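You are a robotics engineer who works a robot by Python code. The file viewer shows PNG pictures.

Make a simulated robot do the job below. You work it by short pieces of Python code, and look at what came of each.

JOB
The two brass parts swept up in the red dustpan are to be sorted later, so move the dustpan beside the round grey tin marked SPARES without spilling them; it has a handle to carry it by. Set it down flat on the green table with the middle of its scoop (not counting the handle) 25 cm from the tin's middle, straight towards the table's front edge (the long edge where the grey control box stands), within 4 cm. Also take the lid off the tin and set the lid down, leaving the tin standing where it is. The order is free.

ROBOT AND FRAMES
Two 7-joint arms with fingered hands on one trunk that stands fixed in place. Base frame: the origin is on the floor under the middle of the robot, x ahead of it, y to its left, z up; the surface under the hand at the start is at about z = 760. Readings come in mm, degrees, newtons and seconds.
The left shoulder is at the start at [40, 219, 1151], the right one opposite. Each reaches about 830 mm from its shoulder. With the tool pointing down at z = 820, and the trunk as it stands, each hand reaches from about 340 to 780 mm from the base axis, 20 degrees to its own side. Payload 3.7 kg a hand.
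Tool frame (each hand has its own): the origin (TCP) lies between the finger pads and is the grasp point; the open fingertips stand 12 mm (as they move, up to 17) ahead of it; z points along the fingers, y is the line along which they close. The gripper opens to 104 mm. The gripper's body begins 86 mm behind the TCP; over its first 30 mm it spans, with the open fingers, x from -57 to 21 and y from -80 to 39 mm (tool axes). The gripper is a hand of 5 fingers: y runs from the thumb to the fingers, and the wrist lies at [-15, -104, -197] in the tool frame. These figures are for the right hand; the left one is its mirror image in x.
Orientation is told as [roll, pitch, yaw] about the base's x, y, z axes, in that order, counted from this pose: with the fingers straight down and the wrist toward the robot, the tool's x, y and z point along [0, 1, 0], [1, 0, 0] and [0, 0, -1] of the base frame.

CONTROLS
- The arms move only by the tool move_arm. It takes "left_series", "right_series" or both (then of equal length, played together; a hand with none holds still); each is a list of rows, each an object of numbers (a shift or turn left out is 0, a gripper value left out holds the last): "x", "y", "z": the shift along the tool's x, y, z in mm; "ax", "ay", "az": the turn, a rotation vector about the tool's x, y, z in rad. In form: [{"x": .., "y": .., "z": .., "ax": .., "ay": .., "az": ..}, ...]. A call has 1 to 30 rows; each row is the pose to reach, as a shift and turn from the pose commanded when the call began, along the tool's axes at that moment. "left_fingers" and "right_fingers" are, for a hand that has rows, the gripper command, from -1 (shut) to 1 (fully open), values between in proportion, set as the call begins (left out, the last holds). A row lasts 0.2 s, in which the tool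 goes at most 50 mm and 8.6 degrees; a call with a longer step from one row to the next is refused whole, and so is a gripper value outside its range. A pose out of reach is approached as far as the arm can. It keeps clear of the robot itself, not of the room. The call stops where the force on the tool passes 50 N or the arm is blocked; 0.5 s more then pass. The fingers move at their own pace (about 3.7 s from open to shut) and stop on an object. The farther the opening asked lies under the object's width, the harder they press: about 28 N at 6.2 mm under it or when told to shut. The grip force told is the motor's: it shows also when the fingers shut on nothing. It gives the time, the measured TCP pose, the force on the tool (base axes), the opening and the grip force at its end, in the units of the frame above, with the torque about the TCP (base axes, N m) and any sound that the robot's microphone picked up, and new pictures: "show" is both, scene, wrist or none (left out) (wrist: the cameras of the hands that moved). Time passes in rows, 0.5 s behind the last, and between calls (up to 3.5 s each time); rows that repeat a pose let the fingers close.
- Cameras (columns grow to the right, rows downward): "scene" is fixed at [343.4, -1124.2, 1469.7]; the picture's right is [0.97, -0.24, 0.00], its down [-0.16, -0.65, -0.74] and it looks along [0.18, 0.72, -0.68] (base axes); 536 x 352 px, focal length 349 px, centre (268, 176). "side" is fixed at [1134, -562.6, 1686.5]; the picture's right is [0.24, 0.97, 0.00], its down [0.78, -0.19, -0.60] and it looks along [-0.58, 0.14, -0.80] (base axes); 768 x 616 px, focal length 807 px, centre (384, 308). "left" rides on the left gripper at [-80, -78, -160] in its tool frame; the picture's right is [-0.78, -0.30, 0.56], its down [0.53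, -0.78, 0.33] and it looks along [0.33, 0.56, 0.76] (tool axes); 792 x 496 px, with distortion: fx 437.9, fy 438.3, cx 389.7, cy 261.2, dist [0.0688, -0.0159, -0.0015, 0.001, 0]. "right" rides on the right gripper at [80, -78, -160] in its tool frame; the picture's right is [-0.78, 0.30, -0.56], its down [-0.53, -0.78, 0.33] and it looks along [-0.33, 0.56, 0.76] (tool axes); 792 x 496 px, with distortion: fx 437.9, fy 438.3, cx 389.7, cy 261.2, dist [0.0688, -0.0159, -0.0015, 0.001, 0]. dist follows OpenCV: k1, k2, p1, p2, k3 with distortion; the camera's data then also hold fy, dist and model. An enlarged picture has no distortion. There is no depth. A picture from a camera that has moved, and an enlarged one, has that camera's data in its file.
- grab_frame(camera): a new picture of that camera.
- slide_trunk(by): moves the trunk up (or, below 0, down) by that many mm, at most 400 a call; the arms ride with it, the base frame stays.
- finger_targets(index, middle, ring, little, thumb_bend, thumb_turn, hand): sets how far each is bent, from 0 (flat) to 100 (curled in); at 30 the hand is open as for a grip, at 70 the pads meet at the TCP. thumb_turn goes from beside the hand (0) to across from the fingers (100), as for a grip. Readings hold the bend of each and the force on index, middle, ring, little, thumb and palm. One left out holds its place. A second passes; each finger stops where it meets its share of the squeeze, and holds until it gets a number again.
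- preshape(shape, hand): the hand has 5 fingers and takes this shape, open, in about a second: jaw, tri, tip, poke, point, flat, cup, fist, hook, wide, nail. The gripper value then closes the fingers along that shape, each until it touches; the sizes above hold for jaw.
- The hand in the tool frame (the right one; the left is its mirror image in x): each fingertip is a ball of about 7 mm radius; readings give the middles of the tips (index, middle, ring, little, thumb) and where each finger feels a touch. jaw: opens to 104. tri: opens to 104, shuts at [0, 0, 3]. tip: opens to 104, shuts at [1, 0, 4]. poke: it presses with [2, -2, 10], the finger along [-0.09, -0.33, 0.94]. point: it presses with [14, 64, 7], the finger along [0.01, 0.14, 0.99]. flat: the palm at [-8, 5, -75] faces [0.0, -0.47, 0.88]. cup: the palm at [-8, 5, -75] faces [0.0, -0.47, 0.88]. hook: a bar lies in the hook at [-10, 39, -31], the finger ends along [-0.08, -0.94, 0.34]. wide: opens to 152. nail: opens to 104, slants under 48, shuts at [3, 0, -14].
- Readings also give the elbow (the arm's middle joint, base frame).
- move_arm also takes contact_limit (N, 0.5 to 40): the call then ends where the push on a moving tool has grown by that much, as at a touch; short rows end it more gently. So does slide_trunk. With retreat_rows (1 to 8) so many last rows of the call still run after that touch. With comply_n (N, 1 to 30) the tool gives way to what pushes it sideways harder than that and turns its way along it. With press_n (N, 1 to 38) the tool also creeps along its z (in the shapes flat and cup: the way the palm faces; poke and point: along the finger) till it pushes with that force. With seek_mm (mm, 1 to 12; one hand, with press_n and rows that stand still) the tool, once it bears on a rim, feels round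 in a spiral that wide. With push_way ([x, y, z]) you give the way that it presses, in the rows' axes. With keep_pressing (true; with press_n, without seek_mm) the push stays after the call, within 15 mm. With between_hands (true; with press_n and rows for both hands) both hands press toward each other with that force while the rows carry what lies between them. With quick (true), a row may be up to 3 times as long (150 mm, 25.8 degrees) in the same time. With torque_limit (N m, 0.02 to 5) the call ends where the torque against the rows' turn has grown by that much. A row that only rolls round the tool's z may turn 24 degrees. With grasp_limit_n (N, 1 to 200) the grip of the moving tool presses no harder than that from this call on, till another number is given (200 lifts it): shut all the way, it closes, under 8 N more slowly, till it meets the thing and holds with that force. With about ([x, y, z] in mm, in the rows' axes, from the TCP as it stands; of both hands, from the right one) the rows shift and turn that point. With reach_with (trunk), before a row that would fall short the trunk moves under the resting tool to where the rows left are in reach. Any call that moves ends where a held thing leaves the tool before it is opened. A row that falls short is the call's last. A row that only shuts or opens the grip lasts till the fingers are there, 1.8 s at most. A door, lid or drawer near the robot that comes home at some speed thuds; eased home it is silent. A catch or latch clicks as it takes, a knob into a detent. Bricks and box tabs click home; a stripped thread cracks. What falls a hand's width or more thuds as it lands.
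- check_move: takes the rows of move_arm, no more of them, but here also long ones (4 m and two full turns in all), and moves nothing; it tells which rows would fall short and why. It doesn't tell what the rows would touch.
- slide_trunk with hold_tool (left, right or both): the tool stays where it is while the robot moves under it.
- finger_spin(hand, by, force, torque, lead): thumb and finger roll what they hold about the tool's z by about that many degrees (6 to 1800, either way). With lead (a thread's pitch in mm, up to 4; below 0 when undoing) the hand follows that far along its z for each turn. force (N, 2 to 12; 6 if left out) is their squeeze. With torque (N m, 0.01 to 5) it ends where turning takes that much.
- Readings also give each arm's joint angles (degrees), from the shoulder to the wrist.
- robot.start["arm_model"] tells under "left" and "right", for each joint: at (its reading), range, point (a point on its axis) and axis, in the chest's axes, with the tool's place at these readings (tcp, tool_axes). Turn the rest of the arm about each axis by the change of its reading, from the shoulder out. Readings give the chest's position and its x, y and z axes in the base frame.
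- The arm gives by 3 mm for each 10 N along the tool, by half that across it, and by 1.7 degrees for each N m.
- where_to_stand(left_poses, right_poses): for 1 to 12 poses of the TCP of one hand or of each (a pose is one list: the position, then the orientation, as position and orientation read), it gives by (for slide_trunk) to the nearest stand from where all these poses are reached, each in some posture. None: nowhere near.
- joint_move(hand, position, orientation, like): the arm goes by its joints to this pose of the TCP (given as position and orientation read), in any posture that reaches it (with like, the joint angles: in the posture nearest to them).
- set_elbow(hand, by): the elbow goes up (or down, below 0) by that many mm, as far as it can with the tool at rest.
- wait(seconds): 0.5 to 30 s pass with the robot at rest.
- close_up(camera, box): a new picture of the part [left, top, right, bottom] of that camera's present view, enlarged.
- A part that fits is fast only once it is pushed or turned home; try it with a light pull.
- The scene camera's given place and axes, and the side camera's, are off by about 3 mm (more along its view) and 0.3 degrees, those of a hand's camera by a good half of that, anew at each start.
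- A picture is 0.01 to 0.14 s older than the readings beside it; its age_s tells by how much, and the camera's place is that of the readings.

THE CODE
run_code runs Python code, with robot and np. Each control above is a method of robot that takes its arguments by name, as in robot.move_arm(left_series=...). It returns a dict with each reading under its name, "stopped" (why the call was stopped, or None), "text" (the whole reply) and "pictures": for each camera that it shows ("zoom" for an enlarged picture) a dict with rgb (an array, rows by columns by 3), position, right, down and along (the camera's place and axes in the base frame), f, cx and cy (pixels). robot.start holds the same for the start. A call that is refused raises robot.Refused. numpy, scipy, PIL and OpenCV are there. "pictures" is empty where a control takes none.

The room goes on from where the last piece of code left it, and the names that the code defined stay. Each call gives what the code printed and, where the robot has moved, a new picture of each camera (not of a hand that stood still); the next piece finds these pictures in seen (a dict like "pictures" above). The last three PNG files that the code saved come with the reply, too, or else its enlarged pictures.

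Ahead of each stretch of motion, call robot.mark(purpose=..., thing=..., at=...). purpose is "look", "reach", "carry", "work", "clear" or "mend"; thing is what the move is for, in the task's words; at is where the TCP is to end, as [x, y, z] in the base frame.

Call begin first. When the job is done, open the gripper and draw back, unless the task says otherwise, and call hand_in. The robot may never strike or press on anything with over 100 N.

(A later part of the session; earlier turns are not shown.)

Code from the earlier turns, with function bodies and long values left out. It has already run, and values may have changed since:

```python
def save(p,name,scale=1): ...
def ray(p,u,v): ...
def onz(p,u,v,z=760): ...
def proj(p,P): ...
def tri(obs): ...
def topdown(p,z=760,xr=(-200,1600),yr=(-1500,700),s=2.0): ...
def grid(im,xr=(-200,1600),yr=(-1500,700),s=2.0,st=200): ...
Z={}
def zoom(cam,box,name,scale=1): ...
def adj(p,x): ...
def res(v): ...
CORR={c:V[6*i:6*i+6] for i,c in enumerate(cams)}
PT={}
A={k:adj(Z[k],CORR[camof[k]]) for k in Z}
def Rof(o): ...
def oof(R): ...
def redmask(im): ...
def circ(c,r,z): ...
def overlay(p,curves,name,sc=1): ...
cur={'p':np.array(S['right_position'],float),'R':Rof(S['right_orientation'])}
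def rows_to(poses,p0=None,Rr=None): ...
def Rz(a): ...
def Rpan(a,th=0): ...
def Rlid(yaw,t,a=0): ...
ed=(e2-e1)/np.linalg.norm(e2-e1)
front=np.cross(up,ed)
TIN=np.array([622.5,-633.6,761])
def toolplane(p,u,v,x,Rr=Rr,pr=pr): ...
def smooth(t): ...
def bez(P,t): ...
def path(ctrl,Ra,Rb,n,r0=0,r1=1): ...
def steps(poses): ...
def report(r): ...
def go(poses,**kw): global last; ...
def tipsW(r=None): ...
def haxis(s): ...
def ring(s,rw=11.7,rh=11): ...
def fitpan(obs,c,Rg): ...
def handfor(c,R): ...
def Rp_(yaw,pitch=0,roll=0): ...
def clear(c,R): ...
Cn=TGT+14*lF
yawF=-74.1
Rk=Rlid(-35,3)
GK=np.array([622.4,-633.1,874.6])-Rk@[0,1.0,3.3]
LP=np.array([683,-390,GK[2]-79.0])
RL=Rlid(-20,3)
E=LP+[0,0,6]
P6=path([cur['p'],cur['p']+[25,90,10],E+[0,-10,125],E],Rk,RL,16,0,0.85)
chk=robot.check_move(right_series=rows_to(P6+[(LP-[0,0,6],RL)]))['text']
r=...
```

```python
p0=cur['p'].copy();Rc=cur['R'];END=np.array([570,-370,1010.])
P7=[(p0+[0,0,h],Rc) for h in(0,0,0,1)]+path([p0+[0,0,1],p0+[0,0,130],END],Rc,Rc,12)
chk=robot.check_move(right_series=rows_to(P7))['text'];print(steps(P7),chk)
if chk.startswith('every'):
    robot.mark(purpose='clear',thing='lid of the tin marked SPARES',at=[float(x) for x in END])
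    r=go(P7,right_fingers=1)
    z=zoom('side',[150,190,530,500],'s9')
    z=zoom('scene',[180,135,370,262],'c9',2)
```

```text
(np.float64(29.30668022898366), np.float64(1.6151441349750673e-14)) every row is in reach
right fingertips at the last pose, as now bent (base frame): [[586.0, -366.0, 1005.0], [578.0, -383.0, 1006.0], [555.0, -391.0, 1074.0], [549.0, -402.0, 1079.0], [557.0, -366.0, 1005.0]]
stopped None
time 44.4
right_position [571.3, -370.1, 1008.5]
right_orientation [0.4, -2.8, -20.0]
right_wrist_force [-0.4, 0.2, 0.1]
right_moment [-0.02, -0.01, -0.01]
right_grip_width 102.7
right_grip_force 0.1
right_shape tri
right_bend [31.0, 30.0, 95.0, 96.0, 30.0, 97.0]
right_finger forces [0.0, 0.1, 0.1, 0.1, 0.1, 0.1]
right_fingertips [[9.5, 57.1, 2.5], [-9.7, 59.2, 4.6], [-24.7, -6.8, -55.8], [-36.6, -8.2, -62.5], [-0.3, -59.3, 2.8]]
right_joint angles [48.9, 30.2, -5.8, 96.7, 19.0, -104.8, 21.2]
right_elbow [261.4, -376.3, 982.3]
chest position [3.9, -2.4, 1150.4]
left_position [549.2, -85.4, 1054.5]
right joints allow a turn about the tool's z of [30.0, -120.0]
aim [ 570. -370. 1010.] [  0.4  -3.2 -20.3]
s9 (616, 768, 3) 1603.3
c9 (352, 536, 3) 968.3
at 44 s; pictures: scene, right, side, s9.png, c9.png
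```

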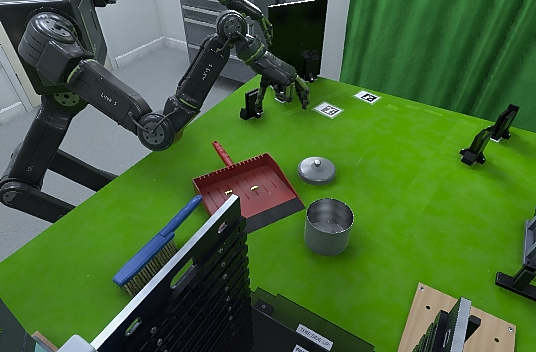

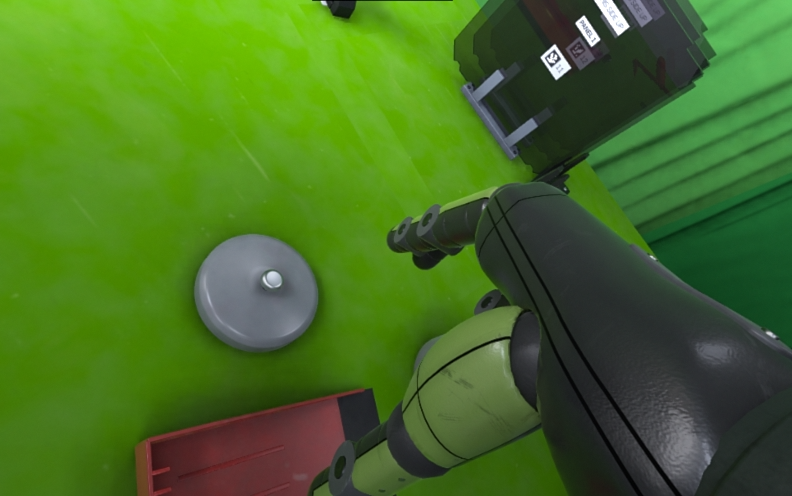

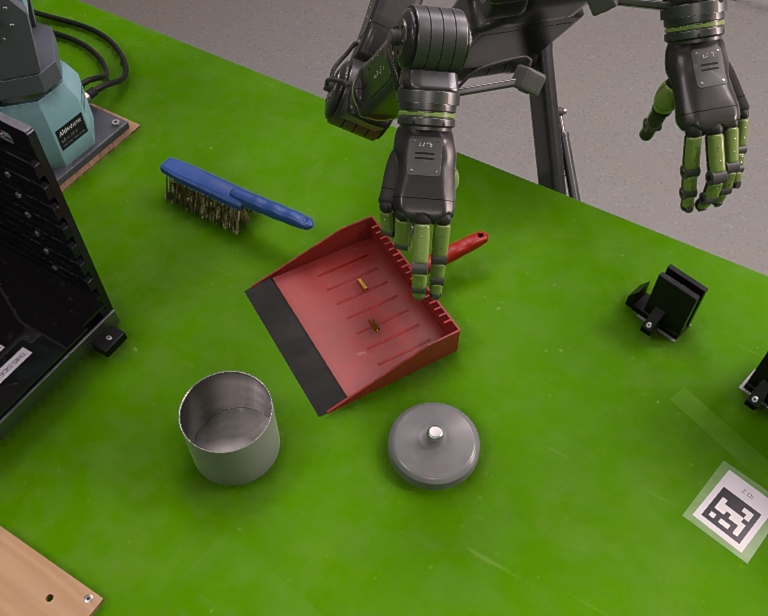

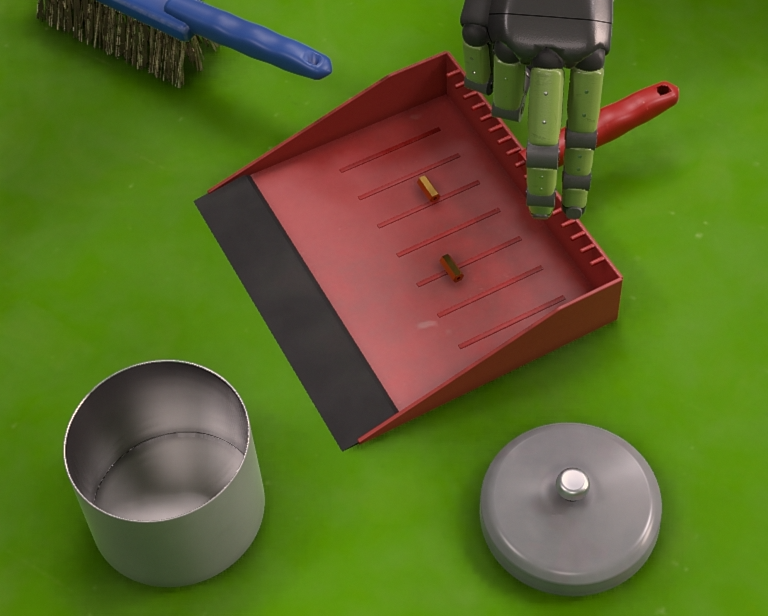

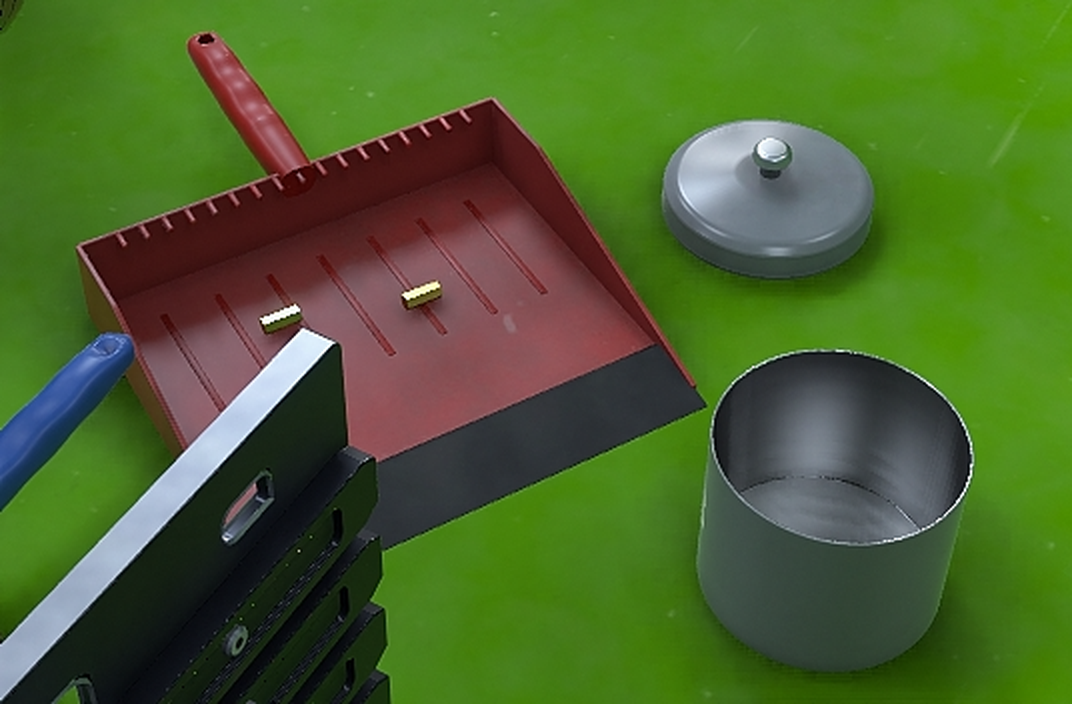

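```python
s9=adj(Z['s9'],CORR['side']);c9=adj(Z['c9'],CORR['scene'])
c,Rp=fitpan([(s9,'brt',447,52),(s9,'blt',622,279),(s9,'lipr',194,201),(s9,'lipl',343,450),(c9,'brt',77/2,246/2),(c9,'blt',494/2,98/2),(c9,'lipl',706/2,406/2)],Cn,Rp_(yawF))
T,e=tri([(s9,157,441),(c9,842/2,447/2)]);print('tin rim centre',T,e,'moved',(T-TIN)[:2])
D=c-T;D[2]=0;print('toward front',D@front,'sideways',D@ed,'error',np.linalg.norm(D-250*front))
print('brush hole',tri([(s9,314,61),(c9,108/2,345/2)]),PT['bhole'])
```

```text
centre [ 459.2 -451.3  761.7] roll,pitch(lip down +),yaw [  0.2  -0.1 -74.1] res 1.1
corners [array([ 313.5, -381.6,  761.1]), array([ 546.2, -315.3,  761.9]), array([ 372.2, -587.4,  761.5]), array([ 604.9, -521. ,  762.3])]
tin rim centre [ 620.9 -631.9  849. ] [0.1, 0.1] moved [-1.6  1.7]
toward front 242.0678791302284 sideways 11.830530698770128 error 14.243594985368306
brush hole (array([ 323.4, -482.7,  835. ]), [0.6, 0.6]) [ 322.1 -483.8  836.1]
at 44 s; pictures: none, as the robot has not moved
```

Request:
hand_in()

```text
Handed in.
```

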